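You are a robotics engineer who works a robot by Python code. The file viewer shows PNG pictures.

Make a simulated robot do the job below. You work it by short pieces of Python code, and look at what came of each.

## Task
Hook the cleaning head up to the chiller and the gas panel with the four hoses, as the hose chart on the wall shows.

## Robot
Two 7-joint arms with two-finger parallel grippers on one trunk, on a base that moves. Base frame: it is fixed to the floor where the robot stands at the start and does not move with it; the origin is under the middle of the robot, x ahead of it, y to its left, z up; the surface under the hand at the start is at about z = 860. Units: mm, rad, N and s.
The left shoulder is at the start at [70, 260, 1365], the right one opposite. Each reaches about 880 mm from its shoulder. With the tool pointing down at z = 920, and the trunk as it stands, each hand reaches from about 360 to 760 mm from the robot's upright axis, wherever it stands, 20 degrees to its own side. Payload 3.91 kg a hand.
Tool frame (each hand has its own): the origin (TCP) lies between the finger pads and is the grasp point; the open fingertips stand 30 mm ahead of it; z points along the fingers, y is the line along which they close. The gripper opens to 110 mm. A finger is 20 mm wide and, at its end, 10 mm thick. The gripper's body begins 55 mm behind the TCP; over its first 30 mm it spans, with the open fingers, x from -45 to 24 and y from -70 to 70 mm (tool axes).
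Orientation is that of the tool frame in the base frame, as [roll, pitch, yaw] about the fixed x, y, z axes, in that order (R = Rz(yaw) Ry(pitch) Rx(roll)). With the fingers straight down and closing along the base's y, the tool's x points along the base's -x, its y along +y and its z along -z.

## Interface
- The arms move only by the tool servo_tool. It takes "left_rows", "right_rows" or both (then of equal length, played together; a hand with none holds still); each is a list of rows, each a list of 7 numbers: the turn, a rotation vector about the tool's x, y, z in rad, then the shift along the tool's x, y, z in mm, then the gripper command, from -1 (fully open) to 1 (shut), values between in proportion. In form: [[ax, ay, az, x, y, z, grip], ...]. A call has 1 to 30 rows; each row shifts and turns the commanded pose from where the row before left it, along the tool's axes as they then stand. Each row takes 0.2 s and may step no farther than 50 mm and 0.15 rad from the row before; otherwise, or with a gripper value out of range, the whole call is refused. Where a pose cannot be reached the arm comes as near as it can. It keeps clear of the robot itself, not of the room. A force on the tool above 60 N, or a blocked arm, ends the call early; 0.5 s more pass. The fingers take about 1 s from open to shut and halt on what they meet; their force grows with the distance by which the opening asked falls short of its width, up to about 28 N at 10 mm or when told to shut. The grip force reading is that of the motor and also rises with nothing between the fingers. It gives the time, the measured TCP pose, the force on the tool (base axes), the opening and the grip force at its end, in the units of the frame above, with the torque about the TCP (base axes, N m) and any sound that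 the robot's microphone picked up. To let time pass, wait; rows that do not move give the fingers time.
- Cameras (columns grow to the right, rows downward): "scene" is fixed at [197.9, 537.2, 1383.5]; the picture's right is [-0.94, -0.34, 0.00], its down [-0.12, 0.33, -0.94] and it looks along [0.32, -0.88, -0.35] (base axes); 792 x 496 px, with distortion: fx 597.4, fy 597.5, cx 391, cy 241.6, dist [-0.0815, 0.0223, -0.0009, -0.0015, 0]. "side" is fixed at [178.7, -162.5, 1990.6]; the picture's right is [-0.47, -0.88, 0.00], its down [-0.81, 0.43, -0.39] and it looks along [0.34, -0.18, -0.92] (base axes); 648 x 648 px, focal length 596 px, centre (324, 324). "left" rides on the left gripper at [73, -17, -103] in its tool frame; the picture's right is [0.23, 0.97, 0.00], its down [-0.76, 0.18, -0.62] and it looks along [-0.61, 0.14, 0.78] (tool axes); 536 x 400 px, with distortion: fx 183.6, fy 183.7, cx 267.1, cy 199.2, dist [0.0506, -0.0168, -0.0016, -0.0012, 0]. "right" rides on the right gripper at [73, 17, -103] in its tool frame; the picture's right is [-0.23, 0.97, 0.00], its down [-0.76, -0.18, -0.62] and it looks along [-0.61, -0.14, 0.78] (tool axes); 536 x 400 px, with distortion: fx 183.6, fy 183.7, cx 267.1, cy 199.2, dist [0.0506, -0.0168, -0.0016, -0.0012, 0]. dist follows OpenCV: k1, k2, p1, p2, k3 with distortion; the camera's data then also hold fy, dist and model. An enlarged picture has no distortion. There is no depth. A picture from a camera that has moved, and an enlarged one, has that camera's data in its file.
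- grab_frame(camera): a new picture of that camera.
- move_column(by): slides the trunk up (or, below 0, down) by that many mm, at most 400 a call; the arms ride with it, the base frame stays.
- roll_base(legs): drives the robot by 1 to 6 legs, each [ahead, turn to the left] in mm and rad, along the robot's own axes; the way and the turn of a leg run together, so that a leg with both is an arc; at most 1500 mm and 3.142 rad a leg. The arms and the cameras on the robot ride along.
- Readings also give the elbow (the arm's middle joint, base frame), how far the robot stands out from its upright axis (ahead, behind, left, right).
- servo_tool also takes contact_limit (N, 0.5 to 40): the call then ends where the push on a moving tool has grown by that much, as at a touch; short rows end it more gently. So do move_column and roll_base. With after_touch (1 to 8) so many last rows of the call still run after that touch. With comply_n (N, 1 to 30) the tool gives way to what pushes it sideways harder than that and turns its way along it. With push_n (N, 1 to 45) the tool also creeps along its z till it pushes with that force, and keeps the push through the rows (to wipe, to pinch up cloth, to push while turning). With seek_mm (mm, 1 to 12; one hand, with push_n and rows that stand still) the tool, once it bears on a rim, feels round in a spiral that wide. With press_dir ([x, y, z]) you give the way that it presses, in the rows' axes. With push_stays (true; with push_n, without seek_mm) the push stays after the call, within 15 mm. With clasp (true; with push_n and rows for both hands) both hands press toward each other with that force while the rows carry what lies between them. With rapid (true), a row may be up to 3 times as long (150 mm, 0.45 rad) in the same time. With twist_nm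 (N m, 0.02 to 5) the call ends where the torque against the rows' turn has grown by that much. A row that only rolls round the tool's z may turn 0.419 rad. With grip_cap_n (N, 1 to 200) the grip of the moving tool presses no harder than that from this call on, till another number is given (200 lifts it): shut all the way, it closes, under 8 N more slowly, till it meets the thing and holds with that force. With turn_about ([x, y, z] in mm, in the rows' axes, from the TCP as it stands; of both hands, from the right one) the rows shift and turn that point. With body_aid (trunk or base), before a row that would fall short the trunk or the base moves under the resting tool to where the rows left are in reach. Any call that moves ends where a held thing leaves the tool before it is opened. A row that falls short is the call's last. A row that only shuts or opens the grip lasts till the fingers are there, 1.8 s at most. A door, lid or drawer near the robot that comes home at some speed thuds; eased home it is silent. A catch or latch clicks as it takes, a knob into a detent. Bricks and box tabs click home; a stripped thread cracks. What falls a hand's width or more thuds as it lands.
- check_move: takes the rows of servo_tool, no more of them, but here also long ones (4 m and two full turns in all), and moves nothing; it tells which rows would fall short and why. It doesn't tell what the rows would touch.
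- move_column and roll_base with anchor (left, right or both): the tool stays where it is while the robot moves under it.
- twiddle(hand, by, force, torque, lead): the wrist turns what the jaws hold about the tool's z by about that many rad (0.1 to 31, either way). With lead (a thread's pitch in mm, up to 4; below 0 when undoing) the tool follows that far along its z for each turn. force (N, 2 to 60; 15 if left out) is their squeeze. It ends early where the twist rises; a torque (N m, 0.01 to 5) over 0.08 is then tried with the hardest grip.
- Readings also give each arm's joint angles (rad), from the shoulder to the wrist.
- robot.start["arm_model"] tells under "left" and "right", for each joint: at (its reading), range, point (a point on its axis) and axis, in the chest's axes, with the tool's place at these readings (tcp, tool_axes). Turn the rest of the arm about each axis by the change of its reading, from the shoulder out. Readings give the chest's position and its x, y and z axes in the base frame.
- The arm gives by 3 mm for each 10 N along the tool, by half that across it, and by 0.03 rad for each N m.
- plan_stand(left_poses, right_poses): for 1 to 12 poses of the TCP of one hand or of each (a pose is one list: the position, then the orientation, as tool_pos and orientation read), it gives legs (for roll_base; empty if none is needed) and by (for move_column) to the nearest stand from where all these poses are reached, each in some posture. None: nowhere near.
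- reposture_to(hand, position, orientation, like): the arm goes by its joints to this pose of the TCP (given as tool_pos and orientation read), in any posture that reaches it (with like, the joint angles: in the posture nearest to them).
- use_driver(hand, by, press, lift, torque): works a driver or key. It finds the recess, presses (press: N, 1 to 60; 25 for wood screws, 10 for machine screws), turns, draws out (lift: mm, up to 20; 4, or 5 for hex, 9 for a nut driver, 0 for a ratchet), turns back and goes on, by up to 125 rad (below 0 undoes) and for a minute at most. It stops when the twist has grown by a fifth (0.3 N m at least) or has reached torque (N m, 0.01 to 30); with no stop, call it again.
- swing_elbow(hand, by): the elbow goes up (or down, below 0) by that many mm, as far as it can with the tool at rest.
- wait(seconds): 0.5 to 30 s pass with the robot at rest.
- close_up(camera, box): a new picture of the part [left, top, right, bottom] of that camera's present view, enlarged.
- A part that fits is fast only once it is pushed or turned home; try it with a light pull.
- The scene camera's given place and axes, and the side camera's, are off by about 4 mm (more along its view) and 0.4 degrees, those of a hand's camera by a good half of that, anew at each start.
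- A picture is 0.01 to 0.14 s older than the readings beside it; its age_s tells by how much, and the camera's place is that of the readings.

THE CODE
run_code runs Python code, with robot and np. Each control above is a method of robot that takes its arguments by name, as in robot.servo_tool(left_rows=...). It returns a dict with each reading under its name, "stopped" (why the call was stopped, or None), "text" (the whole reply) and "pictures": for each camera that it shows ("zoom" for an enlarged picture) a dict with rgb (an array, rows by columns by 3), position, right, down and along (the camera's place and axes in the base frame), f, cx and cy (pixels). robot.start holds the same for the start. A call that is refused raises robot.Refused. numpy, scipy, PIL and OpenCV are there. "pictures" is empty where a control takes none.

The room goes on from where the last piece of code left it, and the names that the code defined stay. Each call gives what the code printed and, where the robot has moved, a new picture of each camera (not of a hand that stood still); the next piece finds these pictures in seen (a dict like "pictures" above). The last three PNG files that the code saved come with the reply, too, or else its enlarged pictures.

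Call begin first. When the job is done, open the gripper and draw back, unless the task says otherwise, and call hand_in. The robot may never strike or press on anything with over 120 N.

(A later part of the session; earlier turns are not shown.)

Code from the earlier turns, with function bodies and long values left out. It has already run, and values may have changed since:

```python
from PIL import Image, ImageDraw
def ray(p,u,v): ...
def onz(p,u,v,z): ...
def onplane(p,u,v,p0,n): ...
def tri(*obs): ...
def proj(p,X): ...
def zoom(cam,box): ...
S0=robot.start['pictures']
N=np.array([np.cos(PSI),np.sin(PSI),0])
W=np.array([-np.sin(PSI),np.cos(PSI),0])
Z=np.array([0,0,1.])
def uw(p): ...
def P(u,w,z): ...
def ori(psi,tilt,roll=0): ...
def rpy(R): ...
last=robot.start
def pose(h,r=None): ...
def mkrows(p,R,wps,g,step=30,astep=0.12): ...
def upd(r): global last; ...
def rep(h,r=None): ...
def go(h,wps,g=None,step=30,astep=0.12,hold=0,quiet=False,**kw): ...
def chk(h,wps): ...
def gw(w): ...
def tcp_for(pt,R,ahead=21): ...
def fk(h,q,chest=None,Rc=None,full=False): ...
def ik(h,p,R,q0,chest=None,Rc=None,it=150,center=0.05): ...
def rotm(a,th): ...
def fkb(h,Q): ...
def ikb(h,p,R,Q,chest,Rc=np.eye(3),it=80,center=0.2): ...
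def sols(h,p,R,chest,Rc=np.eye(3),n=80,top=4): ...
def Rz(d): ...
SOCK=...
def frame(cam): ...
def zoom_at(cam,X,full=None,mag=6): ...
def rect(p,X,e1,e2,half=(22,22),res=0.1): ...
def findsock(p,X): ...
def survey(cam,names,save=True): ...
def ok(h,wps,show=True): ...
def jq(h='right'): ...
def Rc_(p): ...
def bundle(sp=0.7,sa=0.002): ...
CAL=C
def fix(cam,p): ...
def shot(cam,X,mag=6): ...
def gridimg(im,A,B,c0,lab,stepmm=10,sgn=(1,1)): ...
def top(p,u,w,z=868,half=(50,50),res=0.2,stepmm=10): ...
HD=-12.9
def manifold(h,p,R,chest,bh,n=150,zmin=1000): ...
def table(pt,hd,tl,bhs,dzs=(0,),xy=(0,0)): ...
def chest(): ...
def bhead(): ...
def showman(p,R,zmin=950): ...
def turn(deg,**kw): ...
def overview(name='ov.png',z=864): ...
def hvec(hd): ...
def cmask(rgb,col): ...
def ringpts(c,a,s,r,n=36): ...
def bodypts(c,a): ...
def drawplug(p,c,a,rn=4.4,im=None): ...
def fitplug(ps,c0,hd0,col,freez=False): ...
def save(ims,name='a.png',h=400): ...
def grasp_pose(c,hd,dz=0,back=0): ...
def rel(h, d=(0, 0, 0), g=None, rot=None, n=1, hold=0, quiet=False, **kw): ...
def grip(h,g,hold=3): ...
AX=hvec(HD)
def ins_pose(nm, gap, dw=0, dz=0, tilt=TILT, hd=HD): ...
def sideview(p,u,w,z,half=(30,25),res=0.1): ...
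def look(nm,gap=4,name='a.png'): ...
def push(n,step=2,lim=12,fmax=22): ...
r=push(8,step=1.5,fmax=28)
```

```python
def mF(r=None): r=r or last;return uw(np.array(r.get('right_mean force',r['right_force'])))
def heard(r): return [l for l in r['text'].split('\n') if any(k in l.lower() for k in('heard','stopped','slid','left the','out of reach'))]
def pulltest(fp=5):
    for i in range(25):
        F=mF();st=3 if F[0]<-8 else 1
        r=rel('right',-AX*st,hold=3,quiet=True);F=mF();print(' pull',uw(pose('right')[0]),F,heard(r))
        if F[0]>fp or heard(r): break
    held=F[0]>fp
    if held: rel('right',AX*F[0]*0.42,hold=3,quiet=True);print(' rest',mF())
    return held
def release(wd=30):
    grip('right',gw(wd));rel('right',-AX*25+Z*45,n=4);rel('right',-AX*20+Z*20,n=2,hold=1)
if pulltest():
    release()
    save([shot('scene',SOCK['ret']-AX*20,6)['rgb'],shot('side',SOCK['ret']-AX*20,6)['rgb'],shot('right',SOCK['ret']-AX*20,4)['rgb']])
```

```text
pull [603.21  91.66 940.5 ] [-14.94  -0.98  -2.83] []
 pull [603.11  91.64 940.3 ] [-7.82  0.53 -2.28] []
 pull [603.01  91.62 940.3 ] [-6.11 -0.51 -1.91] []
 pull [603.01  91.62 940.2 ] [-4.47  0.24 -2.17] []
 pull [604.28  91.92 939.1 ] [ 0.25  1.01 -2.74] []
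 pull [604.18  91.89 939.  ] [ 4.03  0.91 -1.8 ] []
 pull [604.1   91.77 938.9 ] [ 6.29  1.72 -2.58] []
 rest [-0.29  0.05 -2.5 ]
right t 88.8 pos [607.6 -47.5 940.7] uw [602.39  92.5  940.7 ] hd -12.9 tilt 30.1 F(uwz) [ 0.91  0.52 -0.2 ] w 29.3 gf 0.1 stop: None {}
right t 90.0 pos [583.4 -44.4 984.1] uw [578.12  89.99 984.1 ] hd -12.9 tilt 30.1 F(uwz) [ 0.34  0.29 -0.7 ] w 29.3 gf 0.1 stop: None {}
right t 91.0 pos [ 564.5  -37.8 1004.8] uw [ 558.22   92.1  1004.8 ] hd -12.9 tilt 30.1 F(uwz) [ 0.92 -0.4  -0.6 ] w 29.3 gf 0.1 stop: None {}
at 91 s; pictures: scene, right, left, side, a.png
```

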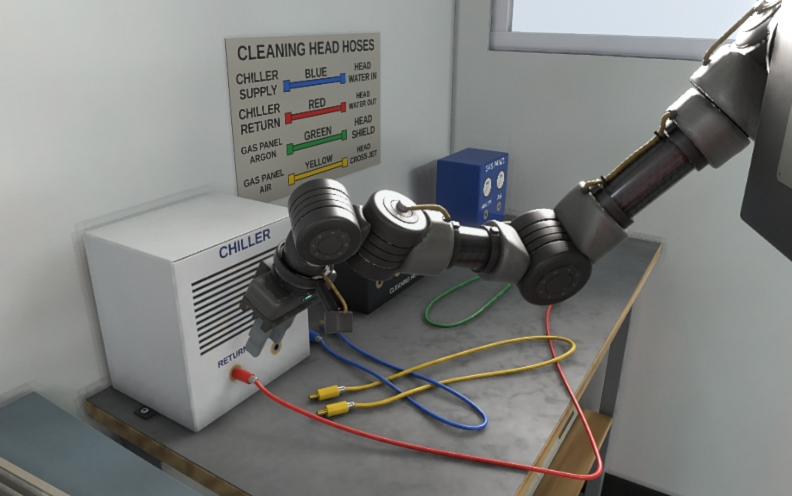

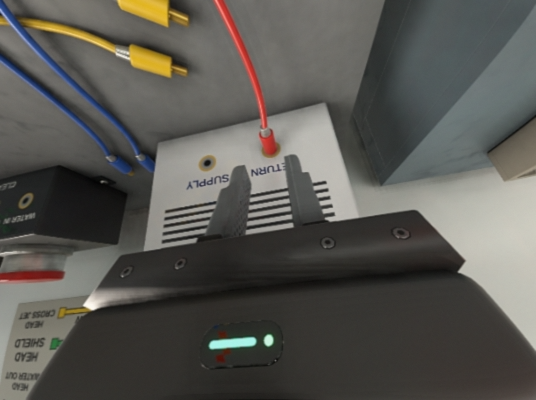

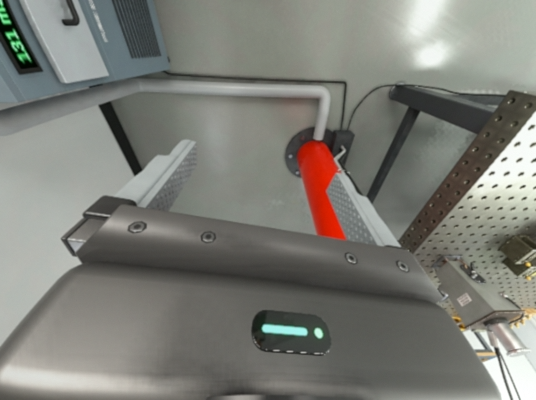

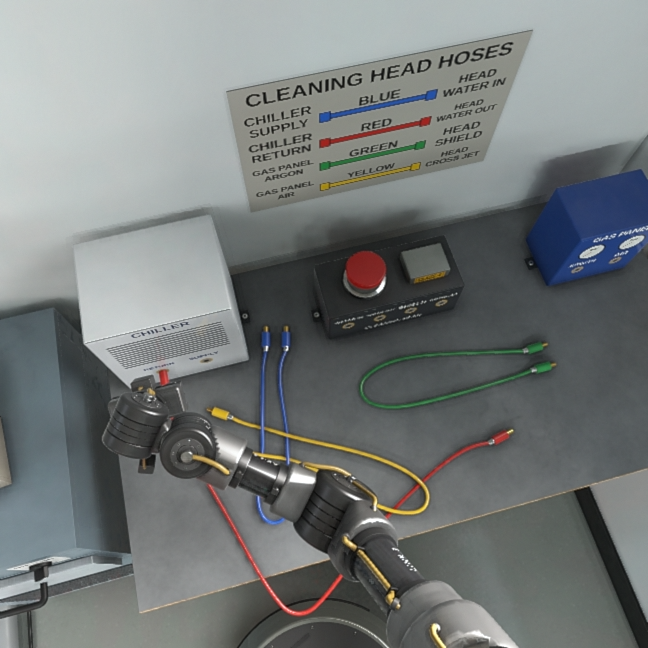

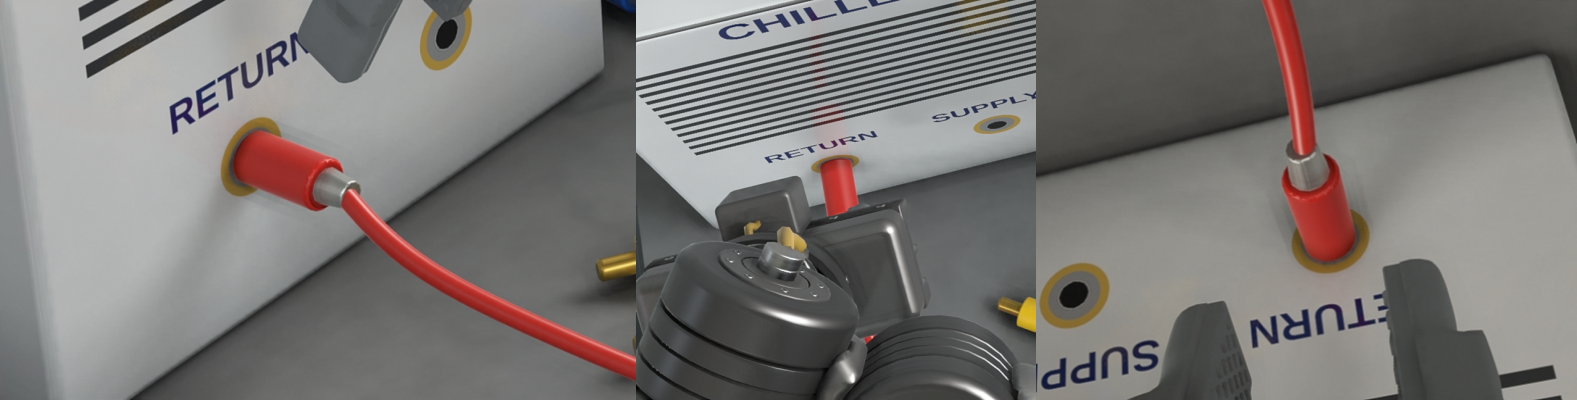

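```python
for k in SOCK: SOCK[k]=SOCK[k]+W*2.2
CAL['right'][:3]+=2.2*np.array([0.97,-0.18,-0.14])
for k in ('scene','side'): CAL[k][:3]+=Rc_(S0[k]).T@W*2.2
cb2=P(654,-151,868)
cb2,hb2,ims=fitplug([shot('side',cb2,6)],cb2,-25,'blue')
cb1,hb1,ims2=fitplug([shot('side',P(664,-112,868),6)],P(664,-112,868),-25,'blue');save(ims+ims2)
xy=chest()[0][:2]
print('b2');table(cb2,hb2,30,(-15,-5,5,15),(0,-50),xy)
print('in');table(P(619,-273,915),HD,30,(-15,-5,5,15),(0,-50),xy)
print('sup');table(P(619,8,915),HD,30,(-15,-5,5,15),(0,-50),xy)
```

```text
fit [ 654.95 -150.09  868.  ] hd -27.2 [] rms 0.51
fit [ 664.92 -110.73  868.  ] hd -26.8 [] rms 0.47
b2
  dz 0 bh -5 [ 1.01  0.18 -1.07  0.66 -0.66 -0.84  1.77] mg 0.59 elbow z 1176 (1104..1236)
  dz 0 bh 5 [ 0.72  0.4  -0.62  1.05 -0.61 -1.12  1.57] mg 0.81 elbow z 1115 (1064..1262)
  dz 0 bh 15 [ 0.47  0.53 -0.28  1.28 -0.63 -1.23  1.51] mg 0.78 elbow z 1084 (1043..1274)
  dz -50 bh -15 [ 1.06 -0.1  -0.81  0.45 -0.42 -0.94  1.27] mg 0.30 elbow z 1149 (1119..1184)
  dz -50 bh -5 [ 1.01  0.23 -0.93  0.83 -0.82 -0.99  1.82] mg 0.63 elbow z 1132 (1055..1224)
  dz -50 bh 5 [ 0.69  0.37 -0.39  1.19 -0.68 -1.31  1.47] mg 0.70 elbow z 1056 (1025..1254)
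  dz -50 bh 15 [ 0.47  0.46 -0.06  1.39 -0.79 -1.4   1.48] mg 0.61 elbow z 1026 (1001..1251)
in
  dz 0 bh -15 [ 1.32  0.33 -1.81  0.97 -0.73 -0.31  2.12] mg 0.74 elbow z 1265 (1089..1286)
  dz 0 bh -5 [ 0.59  0.33 -0.14  1.24 -0.76 -1.18  0.96] mg 0.71 elbow z 1083 (1052..1306)
  dz 0 bh 5 [ 1.24  0.92 -1.73  1.45 -0.73 -0.51  2.26] mg 0.74 elbow z 1278 (1079..1339)
  dz 0 bh 15 [ 1.02  1.2  -1.51  1.6  -0.71 -0.57  2.25] mg 0.75 elbow z 1278 (1099..1336)
  dz -50 bh -15 [ 1.41  0.37 -1.8   1.08 -0.83 -0.32  2.19] mg 0.64 elbow z 1249 (1047..1265)
  dz -50 bh -5 [ 1.45  0.66 -1.89  1.35 -0.8  -0.39  2.34] mg 0.66 elbow z 1267 (1012..1287)
  dz -50 bh 5 [ 1.4   0.95 -1.82  1.55 -0.83 -0.48  2.37] mg 0.63 elbow z 1266 (1047..1315)
  dz -50 bh 15 [ 1.24  1.24 -1.64  1.69 -0.84 -0.55  2.35] mg 0.63 elbow z 1263 (1092..1337)
sup
  dz 0 bh -5 [ 1.04 -0.   -1.03  0.74 -0.74 -0.96  1.7 ] mg 0.40 elbow z 1185 (1165..1259)
  dz 0 bh 5 [ 0.8   0.2  -0.65  1.11 -0.71 -1.25  1.53] mg 0.61 elbow z 1120 (1078..1278)
  dz 0 bh 15 [ 0.55  0.3  -0.31  1.38 -0.57 -1.41  1.28] mg 0.59 elbow z 1070 (1049..1295)
  dz -50 bh -15 [ 1.04 -0.28 -0.76  0.57 -0.38 -1.09  1.09] mg 0.12 elbow z 1151 (1128..1216)
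  dz -50 bh -5 [ 1.15  0.02 -1.1   0.81 -0.98 -0.93  1.97] mg 0.42 elbow z 1171 (1075..1295)
  dz -50 bh 5 [ 0.8   0.16 -0.47  1.2  -0.89 -1.4   1.56] mg 0.56 elbow z 1073 (1060..1261)
  dz -50 bh 15 [ 0.59  0.17 -0.44  1.43  0.97 -1.56 -0.12] mg 0.45 elbow z 1018 (1008..1271)
at 91 s; pictures: a.png
```

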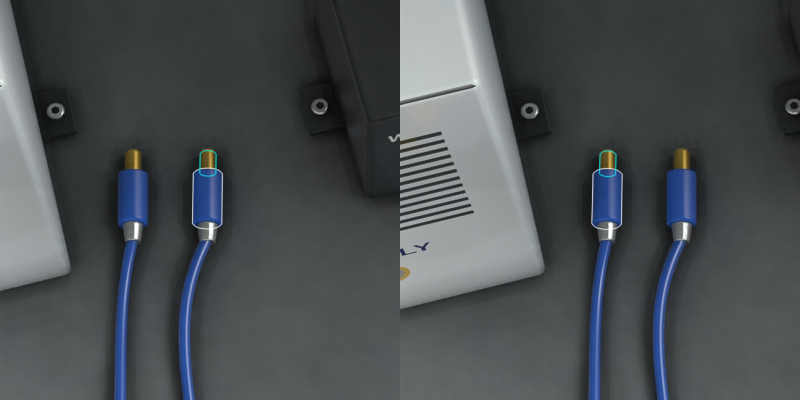

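```python
c=cb2;hd=-22.5
wp=[(P(530,-20,1000),ori(-18,30)),grasp_pose(c,hd,75,90),grasp_pose(c,hd,35,50)]
if ok('right',wp+[grasp_pose(c,hd)]):
    go('right',wp,g=gw(28),step=20,hold=2);jq()
    c1,h1,ims=fitplug([shot('right',c,4)],c,-25,'blue')
    r=go('right',[grasp_pose(c,hd,22,0)],step=4,contact_limit=4,hold=1)
    save(ims+[shot('side',c+Z*60,3)['rgb'],shot('right',c,2)['rgb']])
```

```text
right t 94.8 pos [ 544.7 -271.9  927.4] uw [ 592.4  -140.33  927.4 ] hd -22.2 tilt 29.9 F(uwz) [0.07 0.12 0.2 ] w 28.0 gf 0.0 stop: None {}
  q [0.349, 0.284, -0.127, 1.548, -0.007, -1.447, 0.667] elbow [ 231.47 -269.98 1035.7 ] chest [-121.8, 0.6, 1364.5]
fit [ 654.38 -150.73  868.  ] hd -27.3 [] rms 0.56
right t 97.9 pos [ 590.2 -291.5  915. ] uw [ 641.17 -149.03  915.  ] hd -22.8 tilt 30.1 F(uwz) [-0.29  0.34 -0.4 ] w 28.0 gf 0.1 stop: None {}
at 98 s; pictures: scene, right, side, a.png
```

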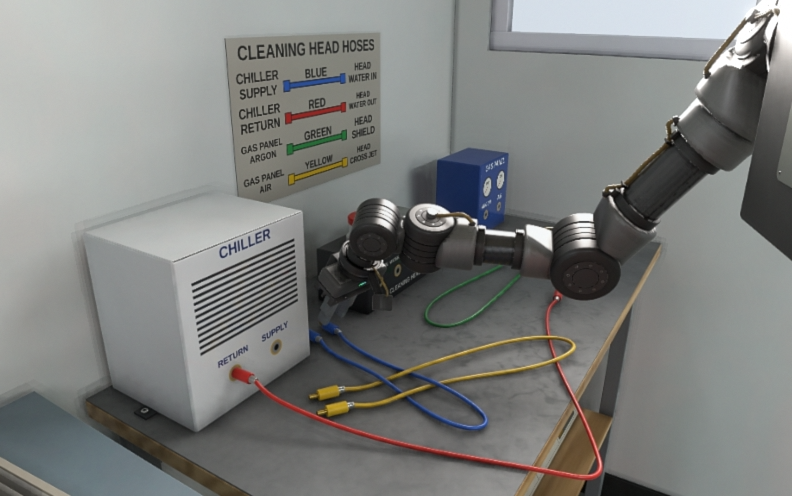

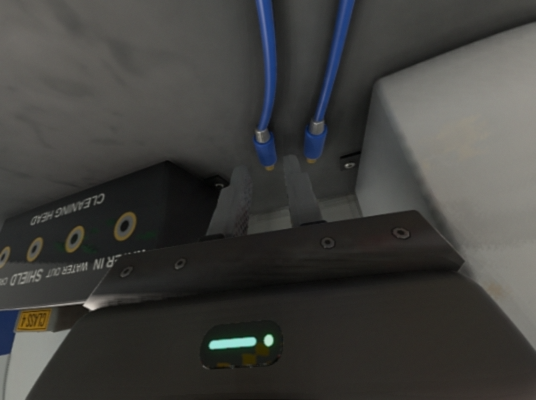

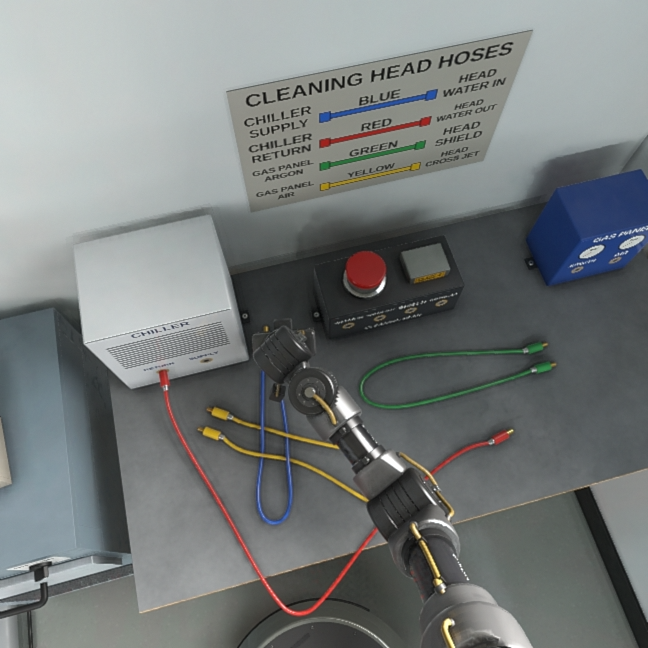

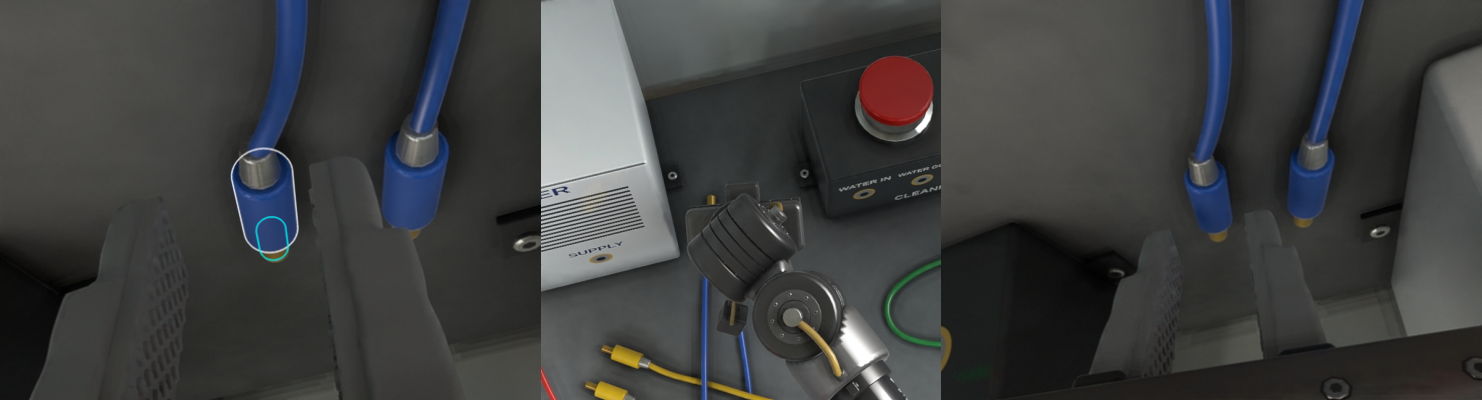

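```python
def take(c,hd):
    r=go('right',[grasp_pose(c,hd,-4)],step=1.5,contact_limit=3,quiet=True);p,R=pose('right');print('touch',uw(p),bool(r['stopped']));jq()
    if p[2]>893.5: print('stopped high');return False
    rel('right',Z*0.6,quiet=True);r=grip('right',1.0)
    return 13.5<r['right_width']<16.5
if take(c,hd):
    rel('right',Z*25-hvec(hd)*10,n=4)
    go('right',[(P(570,-160,945),ori(-20,30))],step=10);jq()
    wp=[ins_pose('in',25)]
    if ok('right',wp+[ins_pose('in',-20)]): go('right',wp,step=10,hold=2);jq();look('in',25)
```

```text
touch [ 642.53 -147.37  891.6 ] True
  q [0.459, 0.284, -0.129, 1.246, -0.049, -1.248, 0.675] elbow [ 264.15 -256.05 1050.8 ] chest [-120.4, 0.8, 1365.4]
right t 104.2 pos [ 592.1 -288.9  892.6] uw [ 642.43 -146.06  892.6 ] hd -22.3 tilt 29.9 F(uwz) [ 0.26 -0.66  0.4 ] w 14.4 gf 27.7 stop: None {}
right t 105.4 pos [ 582.5 -287.3  915.9] uw [ 632.71 -146.69  915.9 ] hd -22.3 tilt 29.9 F(uwz) [0.46 0.21 0.1 ] w 14.4 gf 28.0 stop: None {}
right t 107.4 pos [ 515.2 -283.6  944.6] uw [ 566.35 -158.46  944.6 ] hd -20.3 tilt 29.7 F(uwz) [ 0.7  1.4 -0.9] w 14.4 gf 27.6 stop: None {}
  q [0.274, 0.269, -0.024, 1.695, -0.091, -1.517, 0.63] elbow [ 203.9  -280.35 1022.9 ] chest [-120.4, 0.7, 1365.5]
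right t 110.4 pos [ 491.8 -396.6  939.4] uw [ 569.37 -273.82  939.4 ] hd -12.9 tilt 30.3 F(uwz) [-1.05 -0.35 -0.9 ] w 14.4 gf 28.0 stop: None {}
  q [0.265, 0.103, 0.593, 1.703, -0.379, -1.454, 0.175] elbow [ 181.84 -241.46 1007.4 ] chest [-120.3, 0.6, 1365.5]
at 111 s; pictures: scene, right, side, a.png
```

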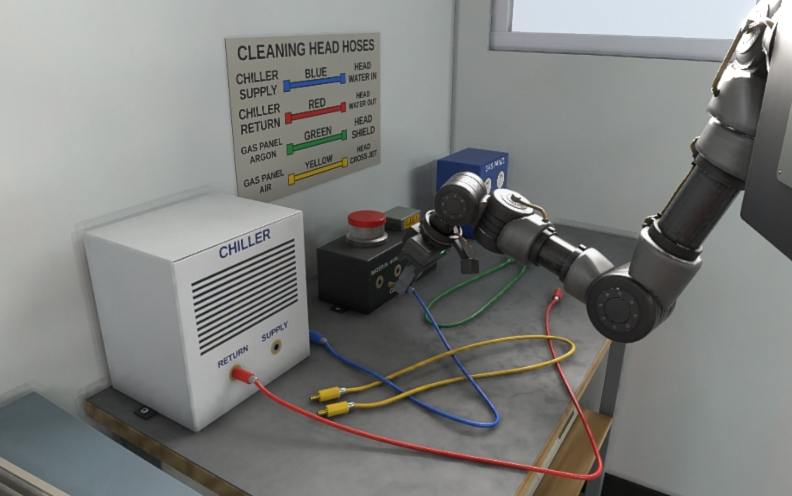

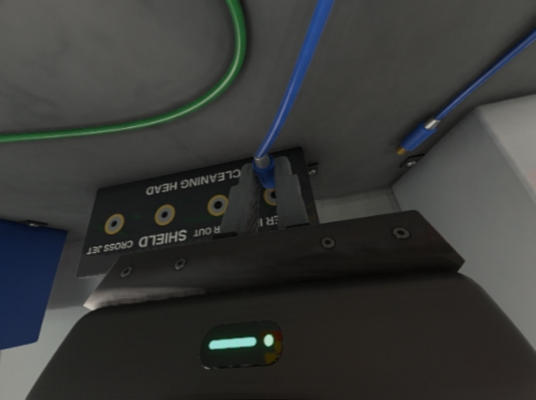

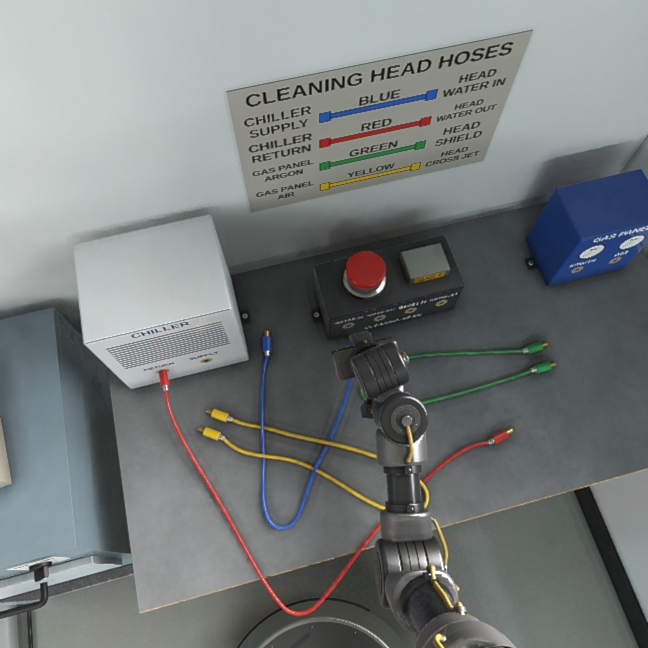

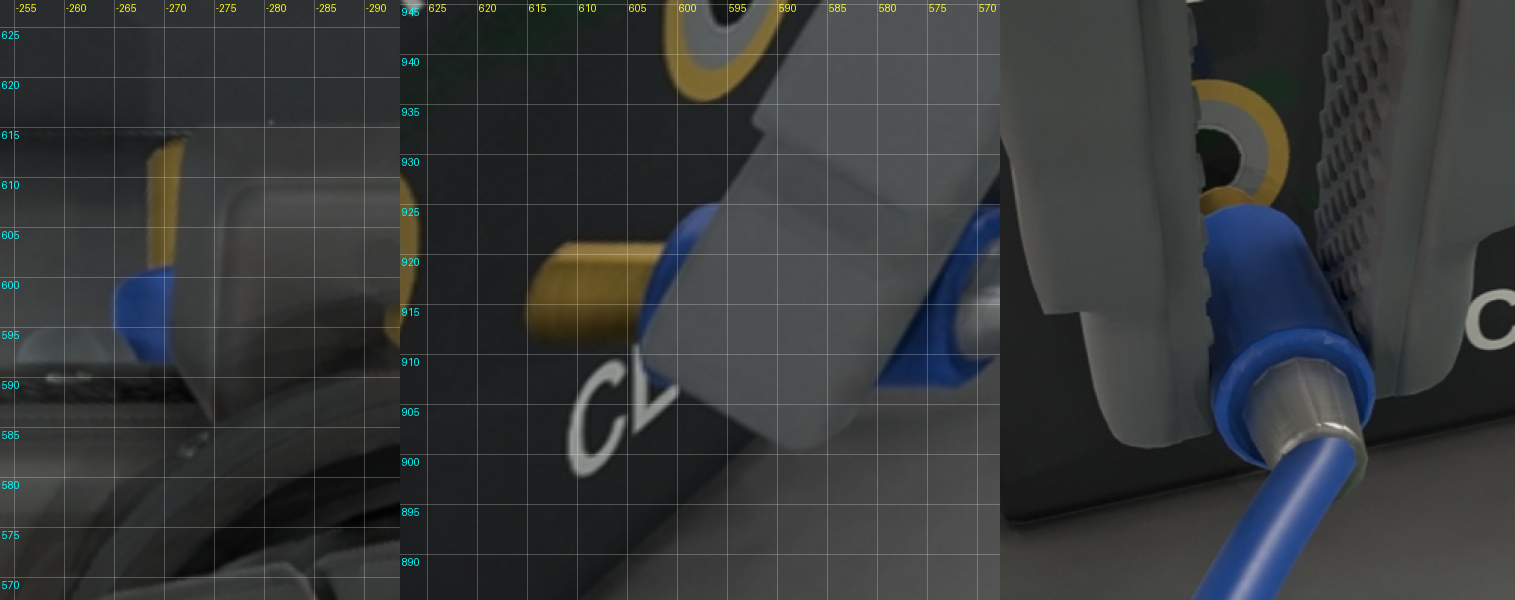

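```python
rel('right',AX*18-W*0.4-Z*0.5,n=4,hold=2);jq();look('in',4);print(uw(SOCK['in']))
```

```text
right t 115.7 pos [ 511.3 -402.   940.8] uw [ 589.59 -274.62  940.8 ] hd -13.0 tilt 30.3 F(uwz) [-0.99  0.28 -0.4 ] w 14.4 gf 27.8 stop: None {}
  q [0.298, 0.138, 0.564, 1.634, -0.36, -1.429, 0.183] elbow [ 201.09 -248.65 1017.9 ] chest [-120.1, 0.7, 1365.5]
[ 633.72 -273.43  915.44]
at 116 s; pictures: scene, right, side, a.png
```

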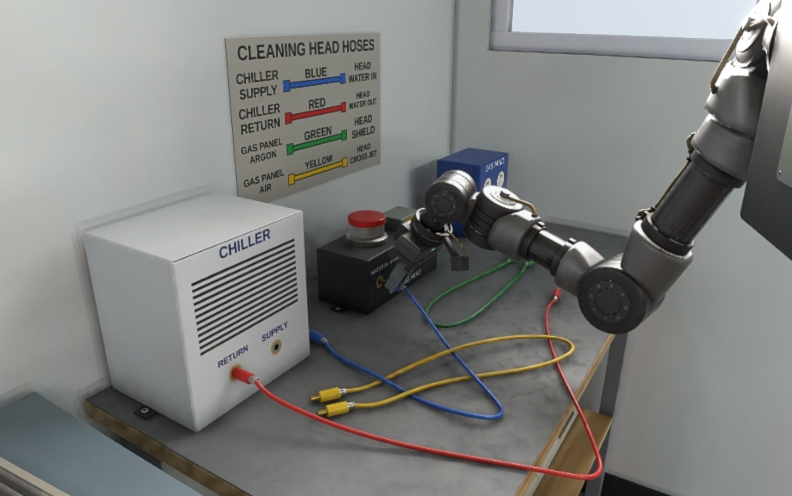

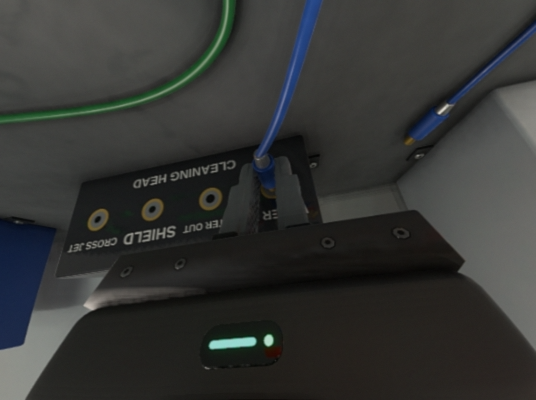

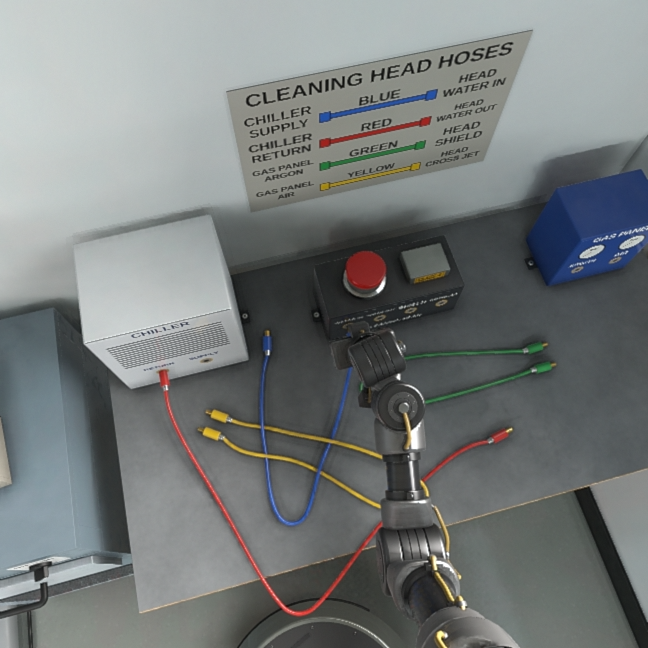

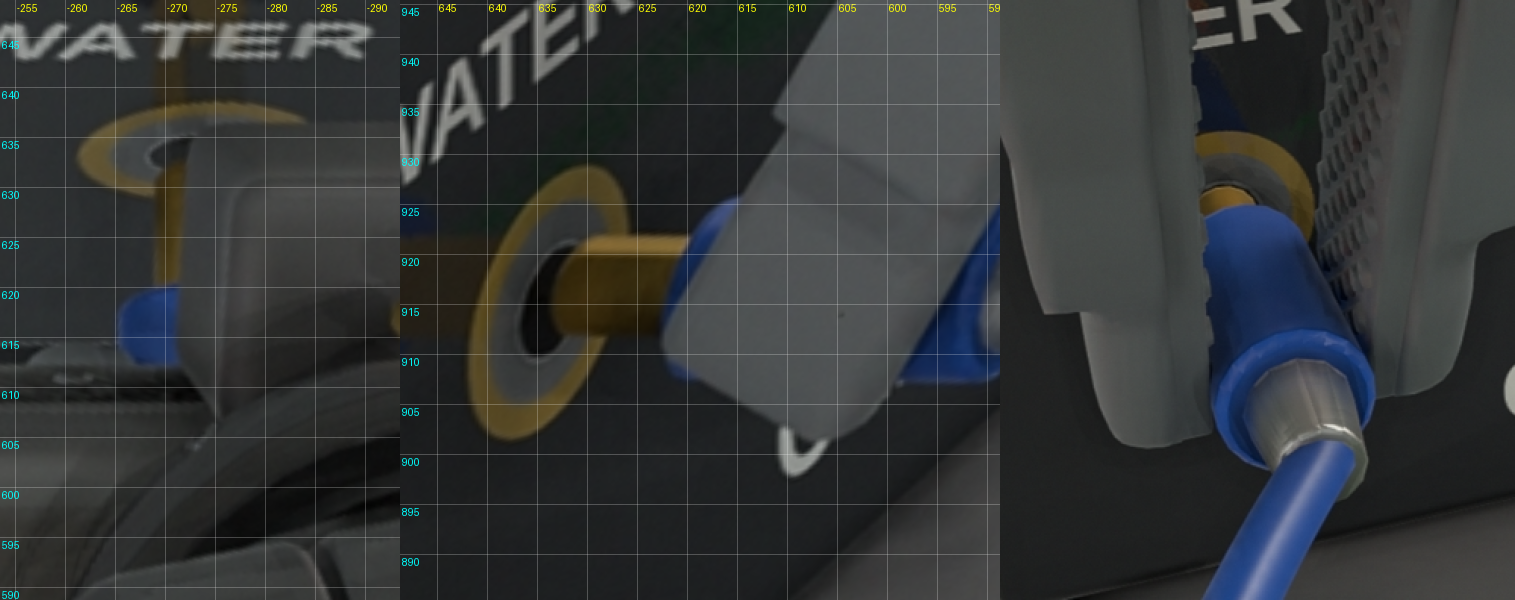

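```python
rel('right',-Z*1.6,hold=2)
def seat(n=24,fmax=32,early=None):
    p0=pose('right')[0]
    for i in range(n):
        r=rel('right',AX*2,n=2,hold=3,quiet=True,contact_limit=15)
        p=pose('right')[0];F=mF();ex=heard(r)
        print(' %.1f'%((p-p0)@AX),uw(p),'F',F,'w',r['right_width'],ex)
        if any('snap' in e for e in ex): return True
        if ex or np.linalg.norm(F)>fmax: return False
        if early and (p-p0)@AX<early and F[0]<-9: print('blocked early');return False
    return False
if seat(early=7):
    look('in',0)
    if pulltest():
        release()
        save([shot('scene',SOCK['in']-AX*20,6)['rgb'],shot('right',SOCK['in']-AX*20,4)['rgb']],'b.png')
else: look('in',0)
```

```text
right t 119.3 pos [ 511.2 -400.5  938.6] uw [ 589.15 -273.19  938.6 ] hd -12.9 tilt 30.3 F(uwz) [-0.05 -0.22 -0.5 ] w 14.4 gf 27.7 stop: None {}
 1.9 [ 591.07 -274.38  937.  ] F [ 0.06  0.16 -0.47] w 14.4 []
 3.1 [ 592.21 -274.42  936.9 ] F [-1.05 -0.07 -0.1 ] w 14.4 []
 5.9 [ 595.02 -274.58  937.4 ] F [-2.01 -1.42  1.17] w 14.3 []
 6.1 [ 595.26 -274.73  937.6 ] F [-3.42 -1.27  1.44] w 14.4 []
 7.1 [ 596.24 -274.5   937.8 ] F [-5.24 -0.46 -0.36] w 14.4 []
 10.9 [ 600.08 -273.39  938.4 ] F [-4.17 -1.08 -0.47] w 14.4 []
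 11.3 [ 600.44 -274.03  938.1 ] F [-6.49 -1.55 -0.25] w 14.4 []
 12.0 [ 601.17 -273.65  939.4 ] F [-8.87 -1.84 -0.21] w 14.4 []
 14.5 [ 603.62 -274.    939.2 ] F [-10.66  -0.8    0.25] w 14.4 []
 14.6 [ 603.79 -273.86  939.3 ] F [-12.99  -1.18   0.63] w 14.4 []
 16.2 [ 605.39 -274.1   939.6 ] F [-15.14  -0.84   0.45] w 14.4 []
 19.8 [ 608.99 -275.    940.  ] F [-12.54  -2.33   0.45] w 14.4 ['heard: snap']
 pull [ 608.94 -275.22  939.9 ] [-7.52 -2.33  0.29] []
 pull [ 608.96 -275.32  939.8 ] [-5.34 -1.5   0.34] []
 pull [ 608.86 -275.34  939.8 ] [-2.21 -1.78  0.47] []
 pull [ 608.86 -275.34  939.7 ] [-0.57 -1.05  0.16] []
 pull [ 608.79 -275.46  939.7 ] [1.83 0.44 0.46] []
 pull [ 608.69 -275.48  939.6 ] [5.21 0.49 0.86] []
 rest [1.37 0.25 0.17]
right t 141.4 pos [ 530.  -406.9  939.6] uw [ 608.91 -275.12  939.6 ] hd -12.8 tilt 30.1 F(uwz) [ 0.71  0.47 -0.9 ] w 30.5 gf 0.0 stop: None {}
right t 142.6 pos [ 504.6 -400.3  984.6] uw [ 582.68 -274.5   984.6 ] hd -12.7 tilt 30.2 F(uwz) [-0.38  0.32  0.  ] w 30.5 gf 0.0 stop: None {}
right t 143.6 pos [ 484.  -397.  1002.1] uw [ 561.87 -275.99 1002.1 ] hd -12.6 tilt 30.3 F(uwz) [0.71 0.47 0.1 ] w 30.5 gf 0.0 stop: None {}
at 144 s; pictures: scene, right, side, a.png, b.png
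```

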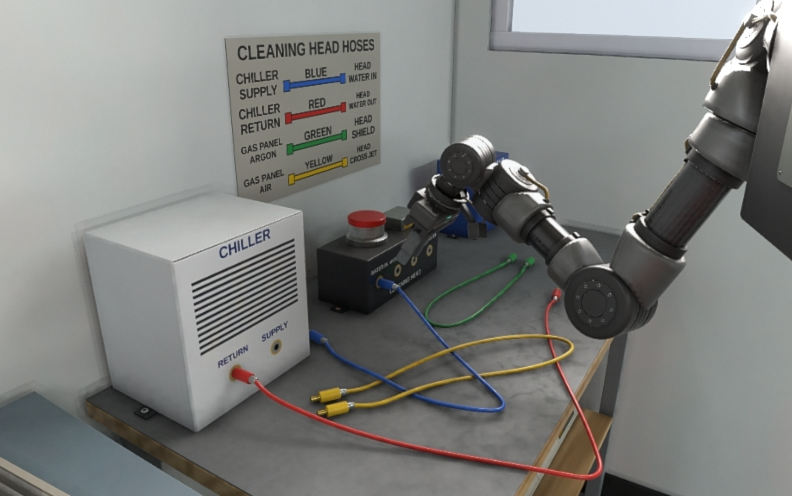

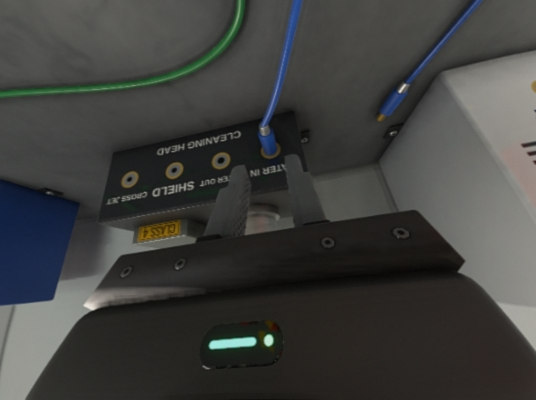

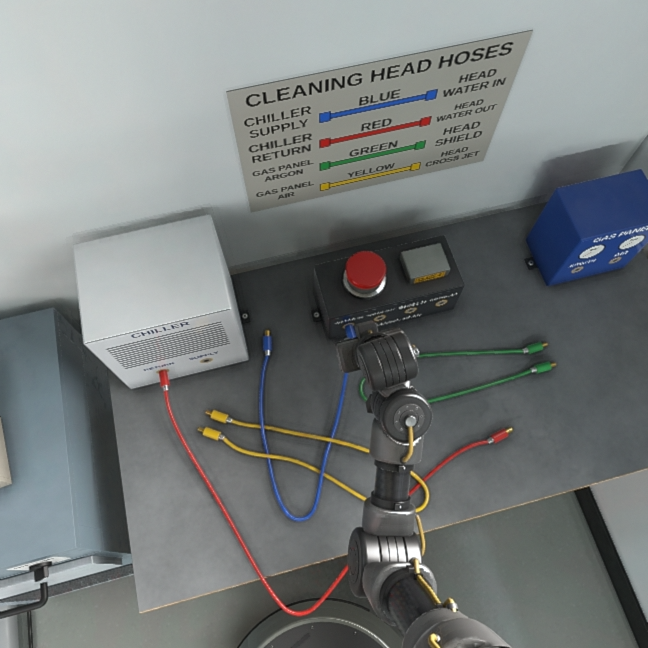

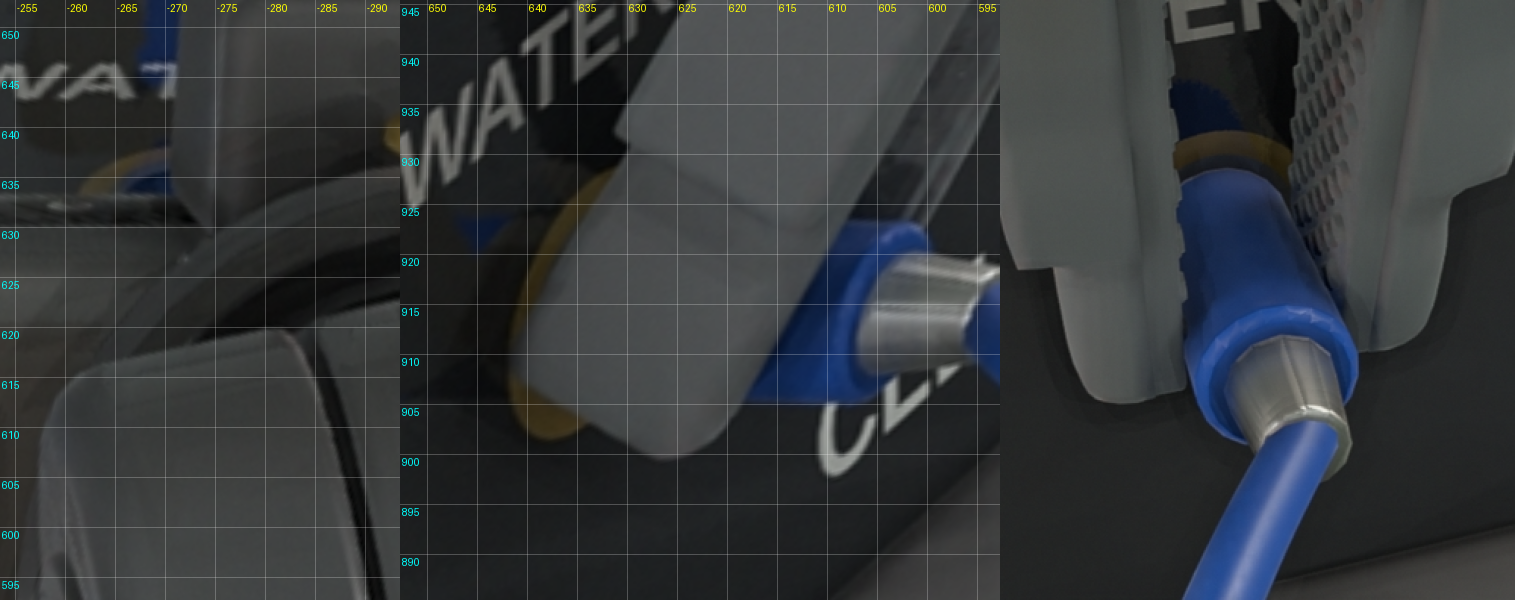

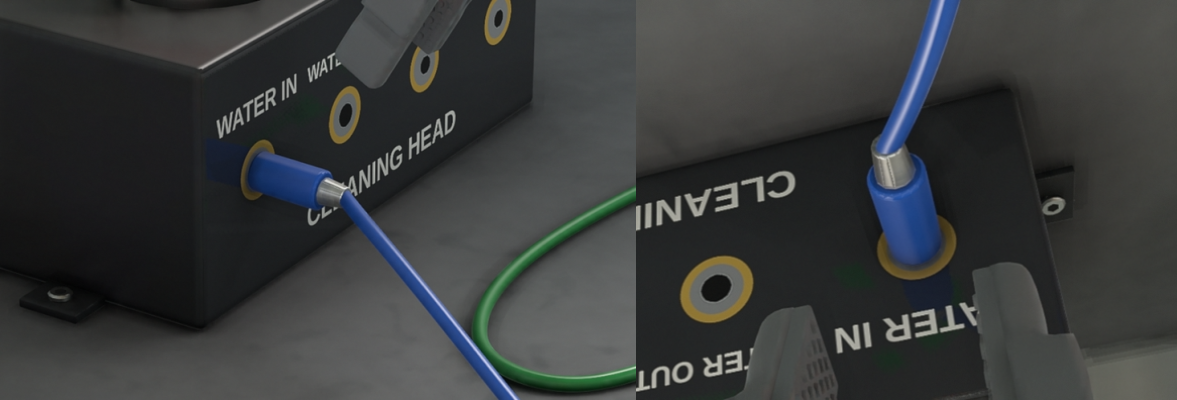

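```python
jq()
cb1,hb1,ims=fitplug([shot('side',cb1,6)],cb1,-25,'blue')
Image.fromarray(top(shot('side',P(600,-90,865),4),600,-90,865,half=(70,100),res=0.25)).save('a.png')
```

```text
q [0.363, 0.038, 0.696, 1.855, -0.412, -1.663, 0.075] elbow [ 205.65 -208.96 1018.6 ] chest [-121.5, -0.1, 1365.7]
fit [ 655.44 -111.83  868.  ] hd -24.8 [] rms 0.54
at 144 s; pictures: a.png
```

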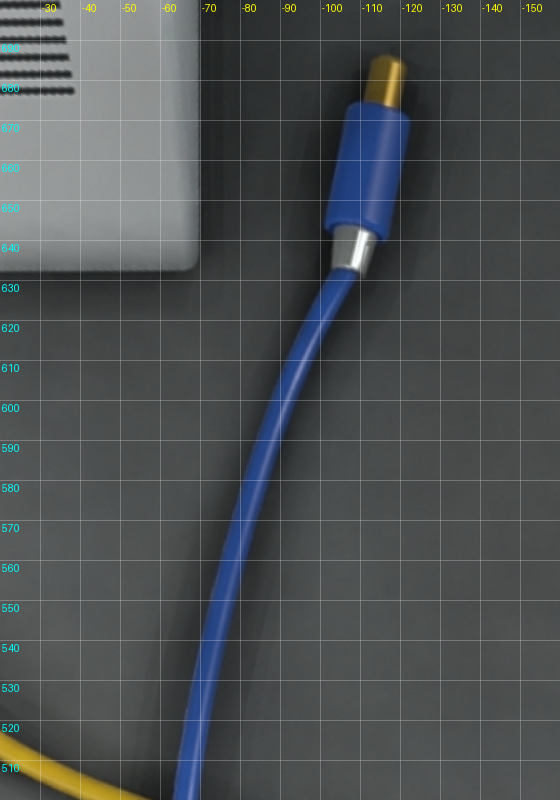

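```python
def hose_pose(pt,hd,tilt,dz=0):
    # lowest finger corner 2 mm behind pt, at height 861+dz
    R=ori(hd,tilt);L=np.array([pt[0],pt[1],861+dz])-hvec(hd)*3
    return L-30*R[:,2]-10*R[:,0],R
pt=P(580,-83.5,864);hd=-29
wp=[(P(540,-150,975),ori(-22,28)),hose_pose(pt,hd,22,30)]
if ok('right',wp+[hose_pose(pt,hd,22,0)]):
    go('right',wp,g=gw(24),step=15,hold=2);jq()
    r=go('right',[hose_pose(pt,hd,22,-4)],step=1.5,contact_limit=3);jq()
    rel('right',Z*0.4,quiet=True);r=grip('right',1.0)
    save([shot('right',pt,3)['rgb'],shot('scene',pt,5)['rgb']])
```

```text
right t 147.2 pos [ 542.  -210.2  924.6] uw [575.68 -80.88 924.6 ] hd -28.8 tilt 21.9 F(uwz) [ 0.44 -0.1  -0.6 ] w 24.4 gf 0.1 stop: None {}
  q [0.454, 0.206, -0.183, 1.447, -0.175, -1.595, 0.97] elbow [ 253.41 -228.67 1046.9 ] chest [-121.6, 0.3, 1365.7]
right t 152.9 pos [ 541.7 -212.3  892.9] uw [575.87 -82.99 892.9 ] hd -29.3 tilt 21.9 F(uwz) [0.85 0.3  0.  ] w 24.4 gf 0.1 stop: stopped in row 25 (right hand): the force on the tool changed by as much as was asked; the commanded pose now lies on the row's line, as far along as the tool got {}
  q [0.44, 0.22, -0.223, 1.37, -0.148, -1.503, 0.993] elbow [ 248.   -237.13 1043.  ] chest [-121.8, 0.1, 1365.6]
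right t 154.5 pos [ 541.7 -212.   892.9] uw [575.8 -82.7 892.9] hd -29.3 tilt 21.9 F(uwz) [-0.88 -0.21 -0.5 ] w 5.0 gf 27.6 stop: None {}
at 155 s; pictures: scene, right, side, a.png
```

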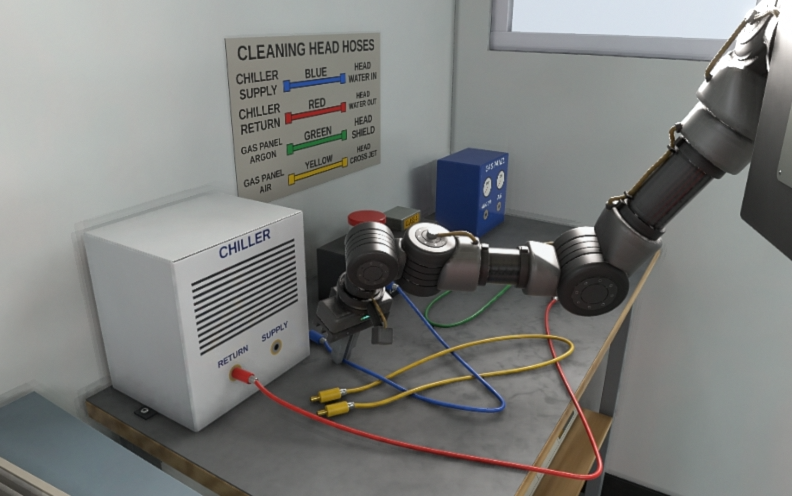

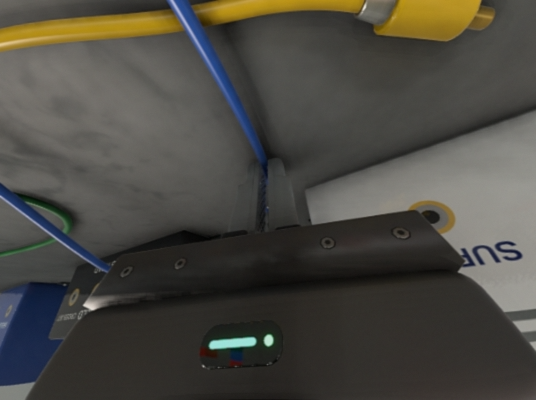

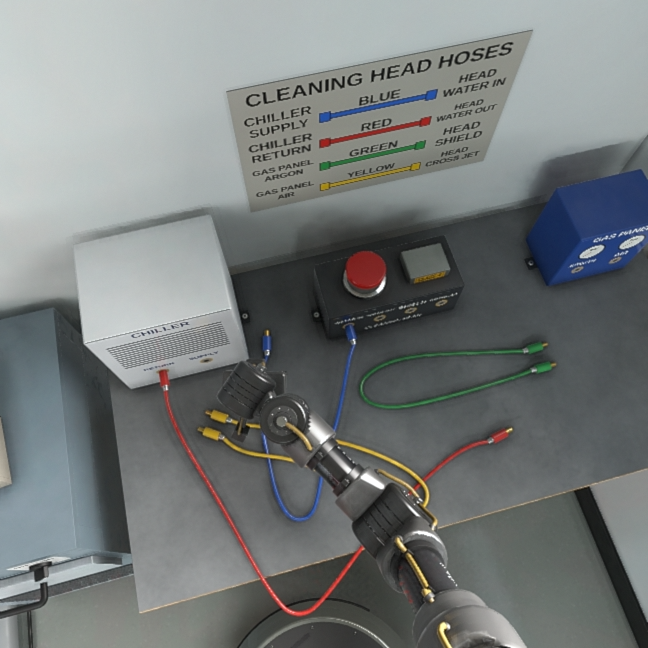

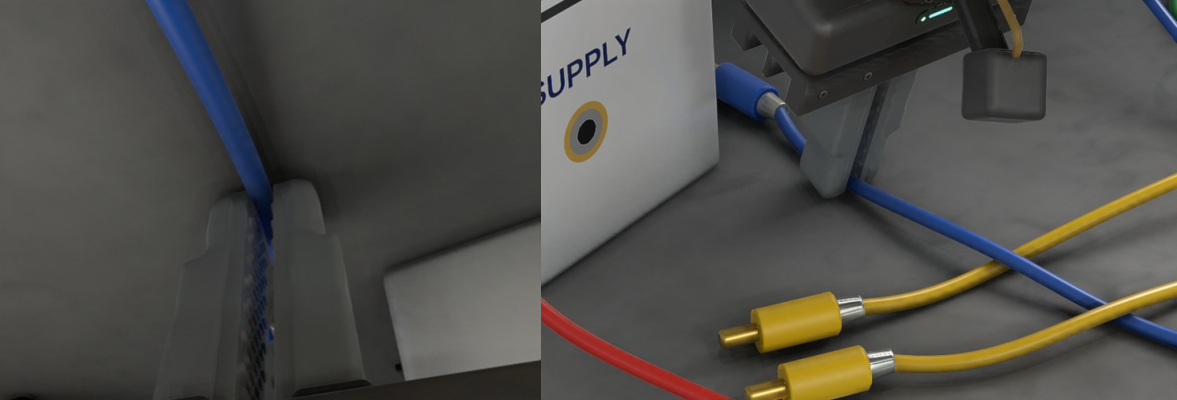

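```python
rel('right',Z*8,n=2,quiet=True);rel('right',-N*60-W*2,n=10,hold=2);rel('right',-Z*4,n=2,quiet=True);grip('right',gw(24))
rel('right',Z*45,n=4);jq()
cb1,hb1,ims=fitplug([shot('right',P(600,-112,868),4)],P(600,-112,868),-25,'blue');save(ims+[shot('scene',P(600,-112,868),4)['rgb']])
```

```text
right t 157.8 pos [ 481.6 -201.   898.7] uw [514.77 -85.72 898.7 ] hd -29.2 tilt 21.7 F(uwz) [ 0.87  1.13 -0.3 ] w 5.0 gf 28.3 stop: None {}
right t 159.8 pos [ 482.5 -202.1  895.3] uw [515.9  -86.58 895.3 ] hd -29.3 tilt 21.7 F(uwz) [0.1  0.02 0.2 ] w 23.8 gf 0.3 stop: None {}
right t 160.9 pos [ 482.7 -201.6  941.4] uw [515.98 -86.05 941.4 ] hd -29.2 tilt 21.7 F(uwz) [ 0.17  0.14 -0.4 ] w 23.8 gf 0.0 stop: None {}
  q [0.328, 0.209, -0.201, 1.712, -0.131, -1.749, 0.974] elbow [ 215.5  -245.68 1021.2 ] chest [-121.8, 0.3, 1365.7]
fit [559.76 -66.   868.  ] hd -14.0 [] rms 3.56
at 161 s; pictures: scene, right, side, a.png
```

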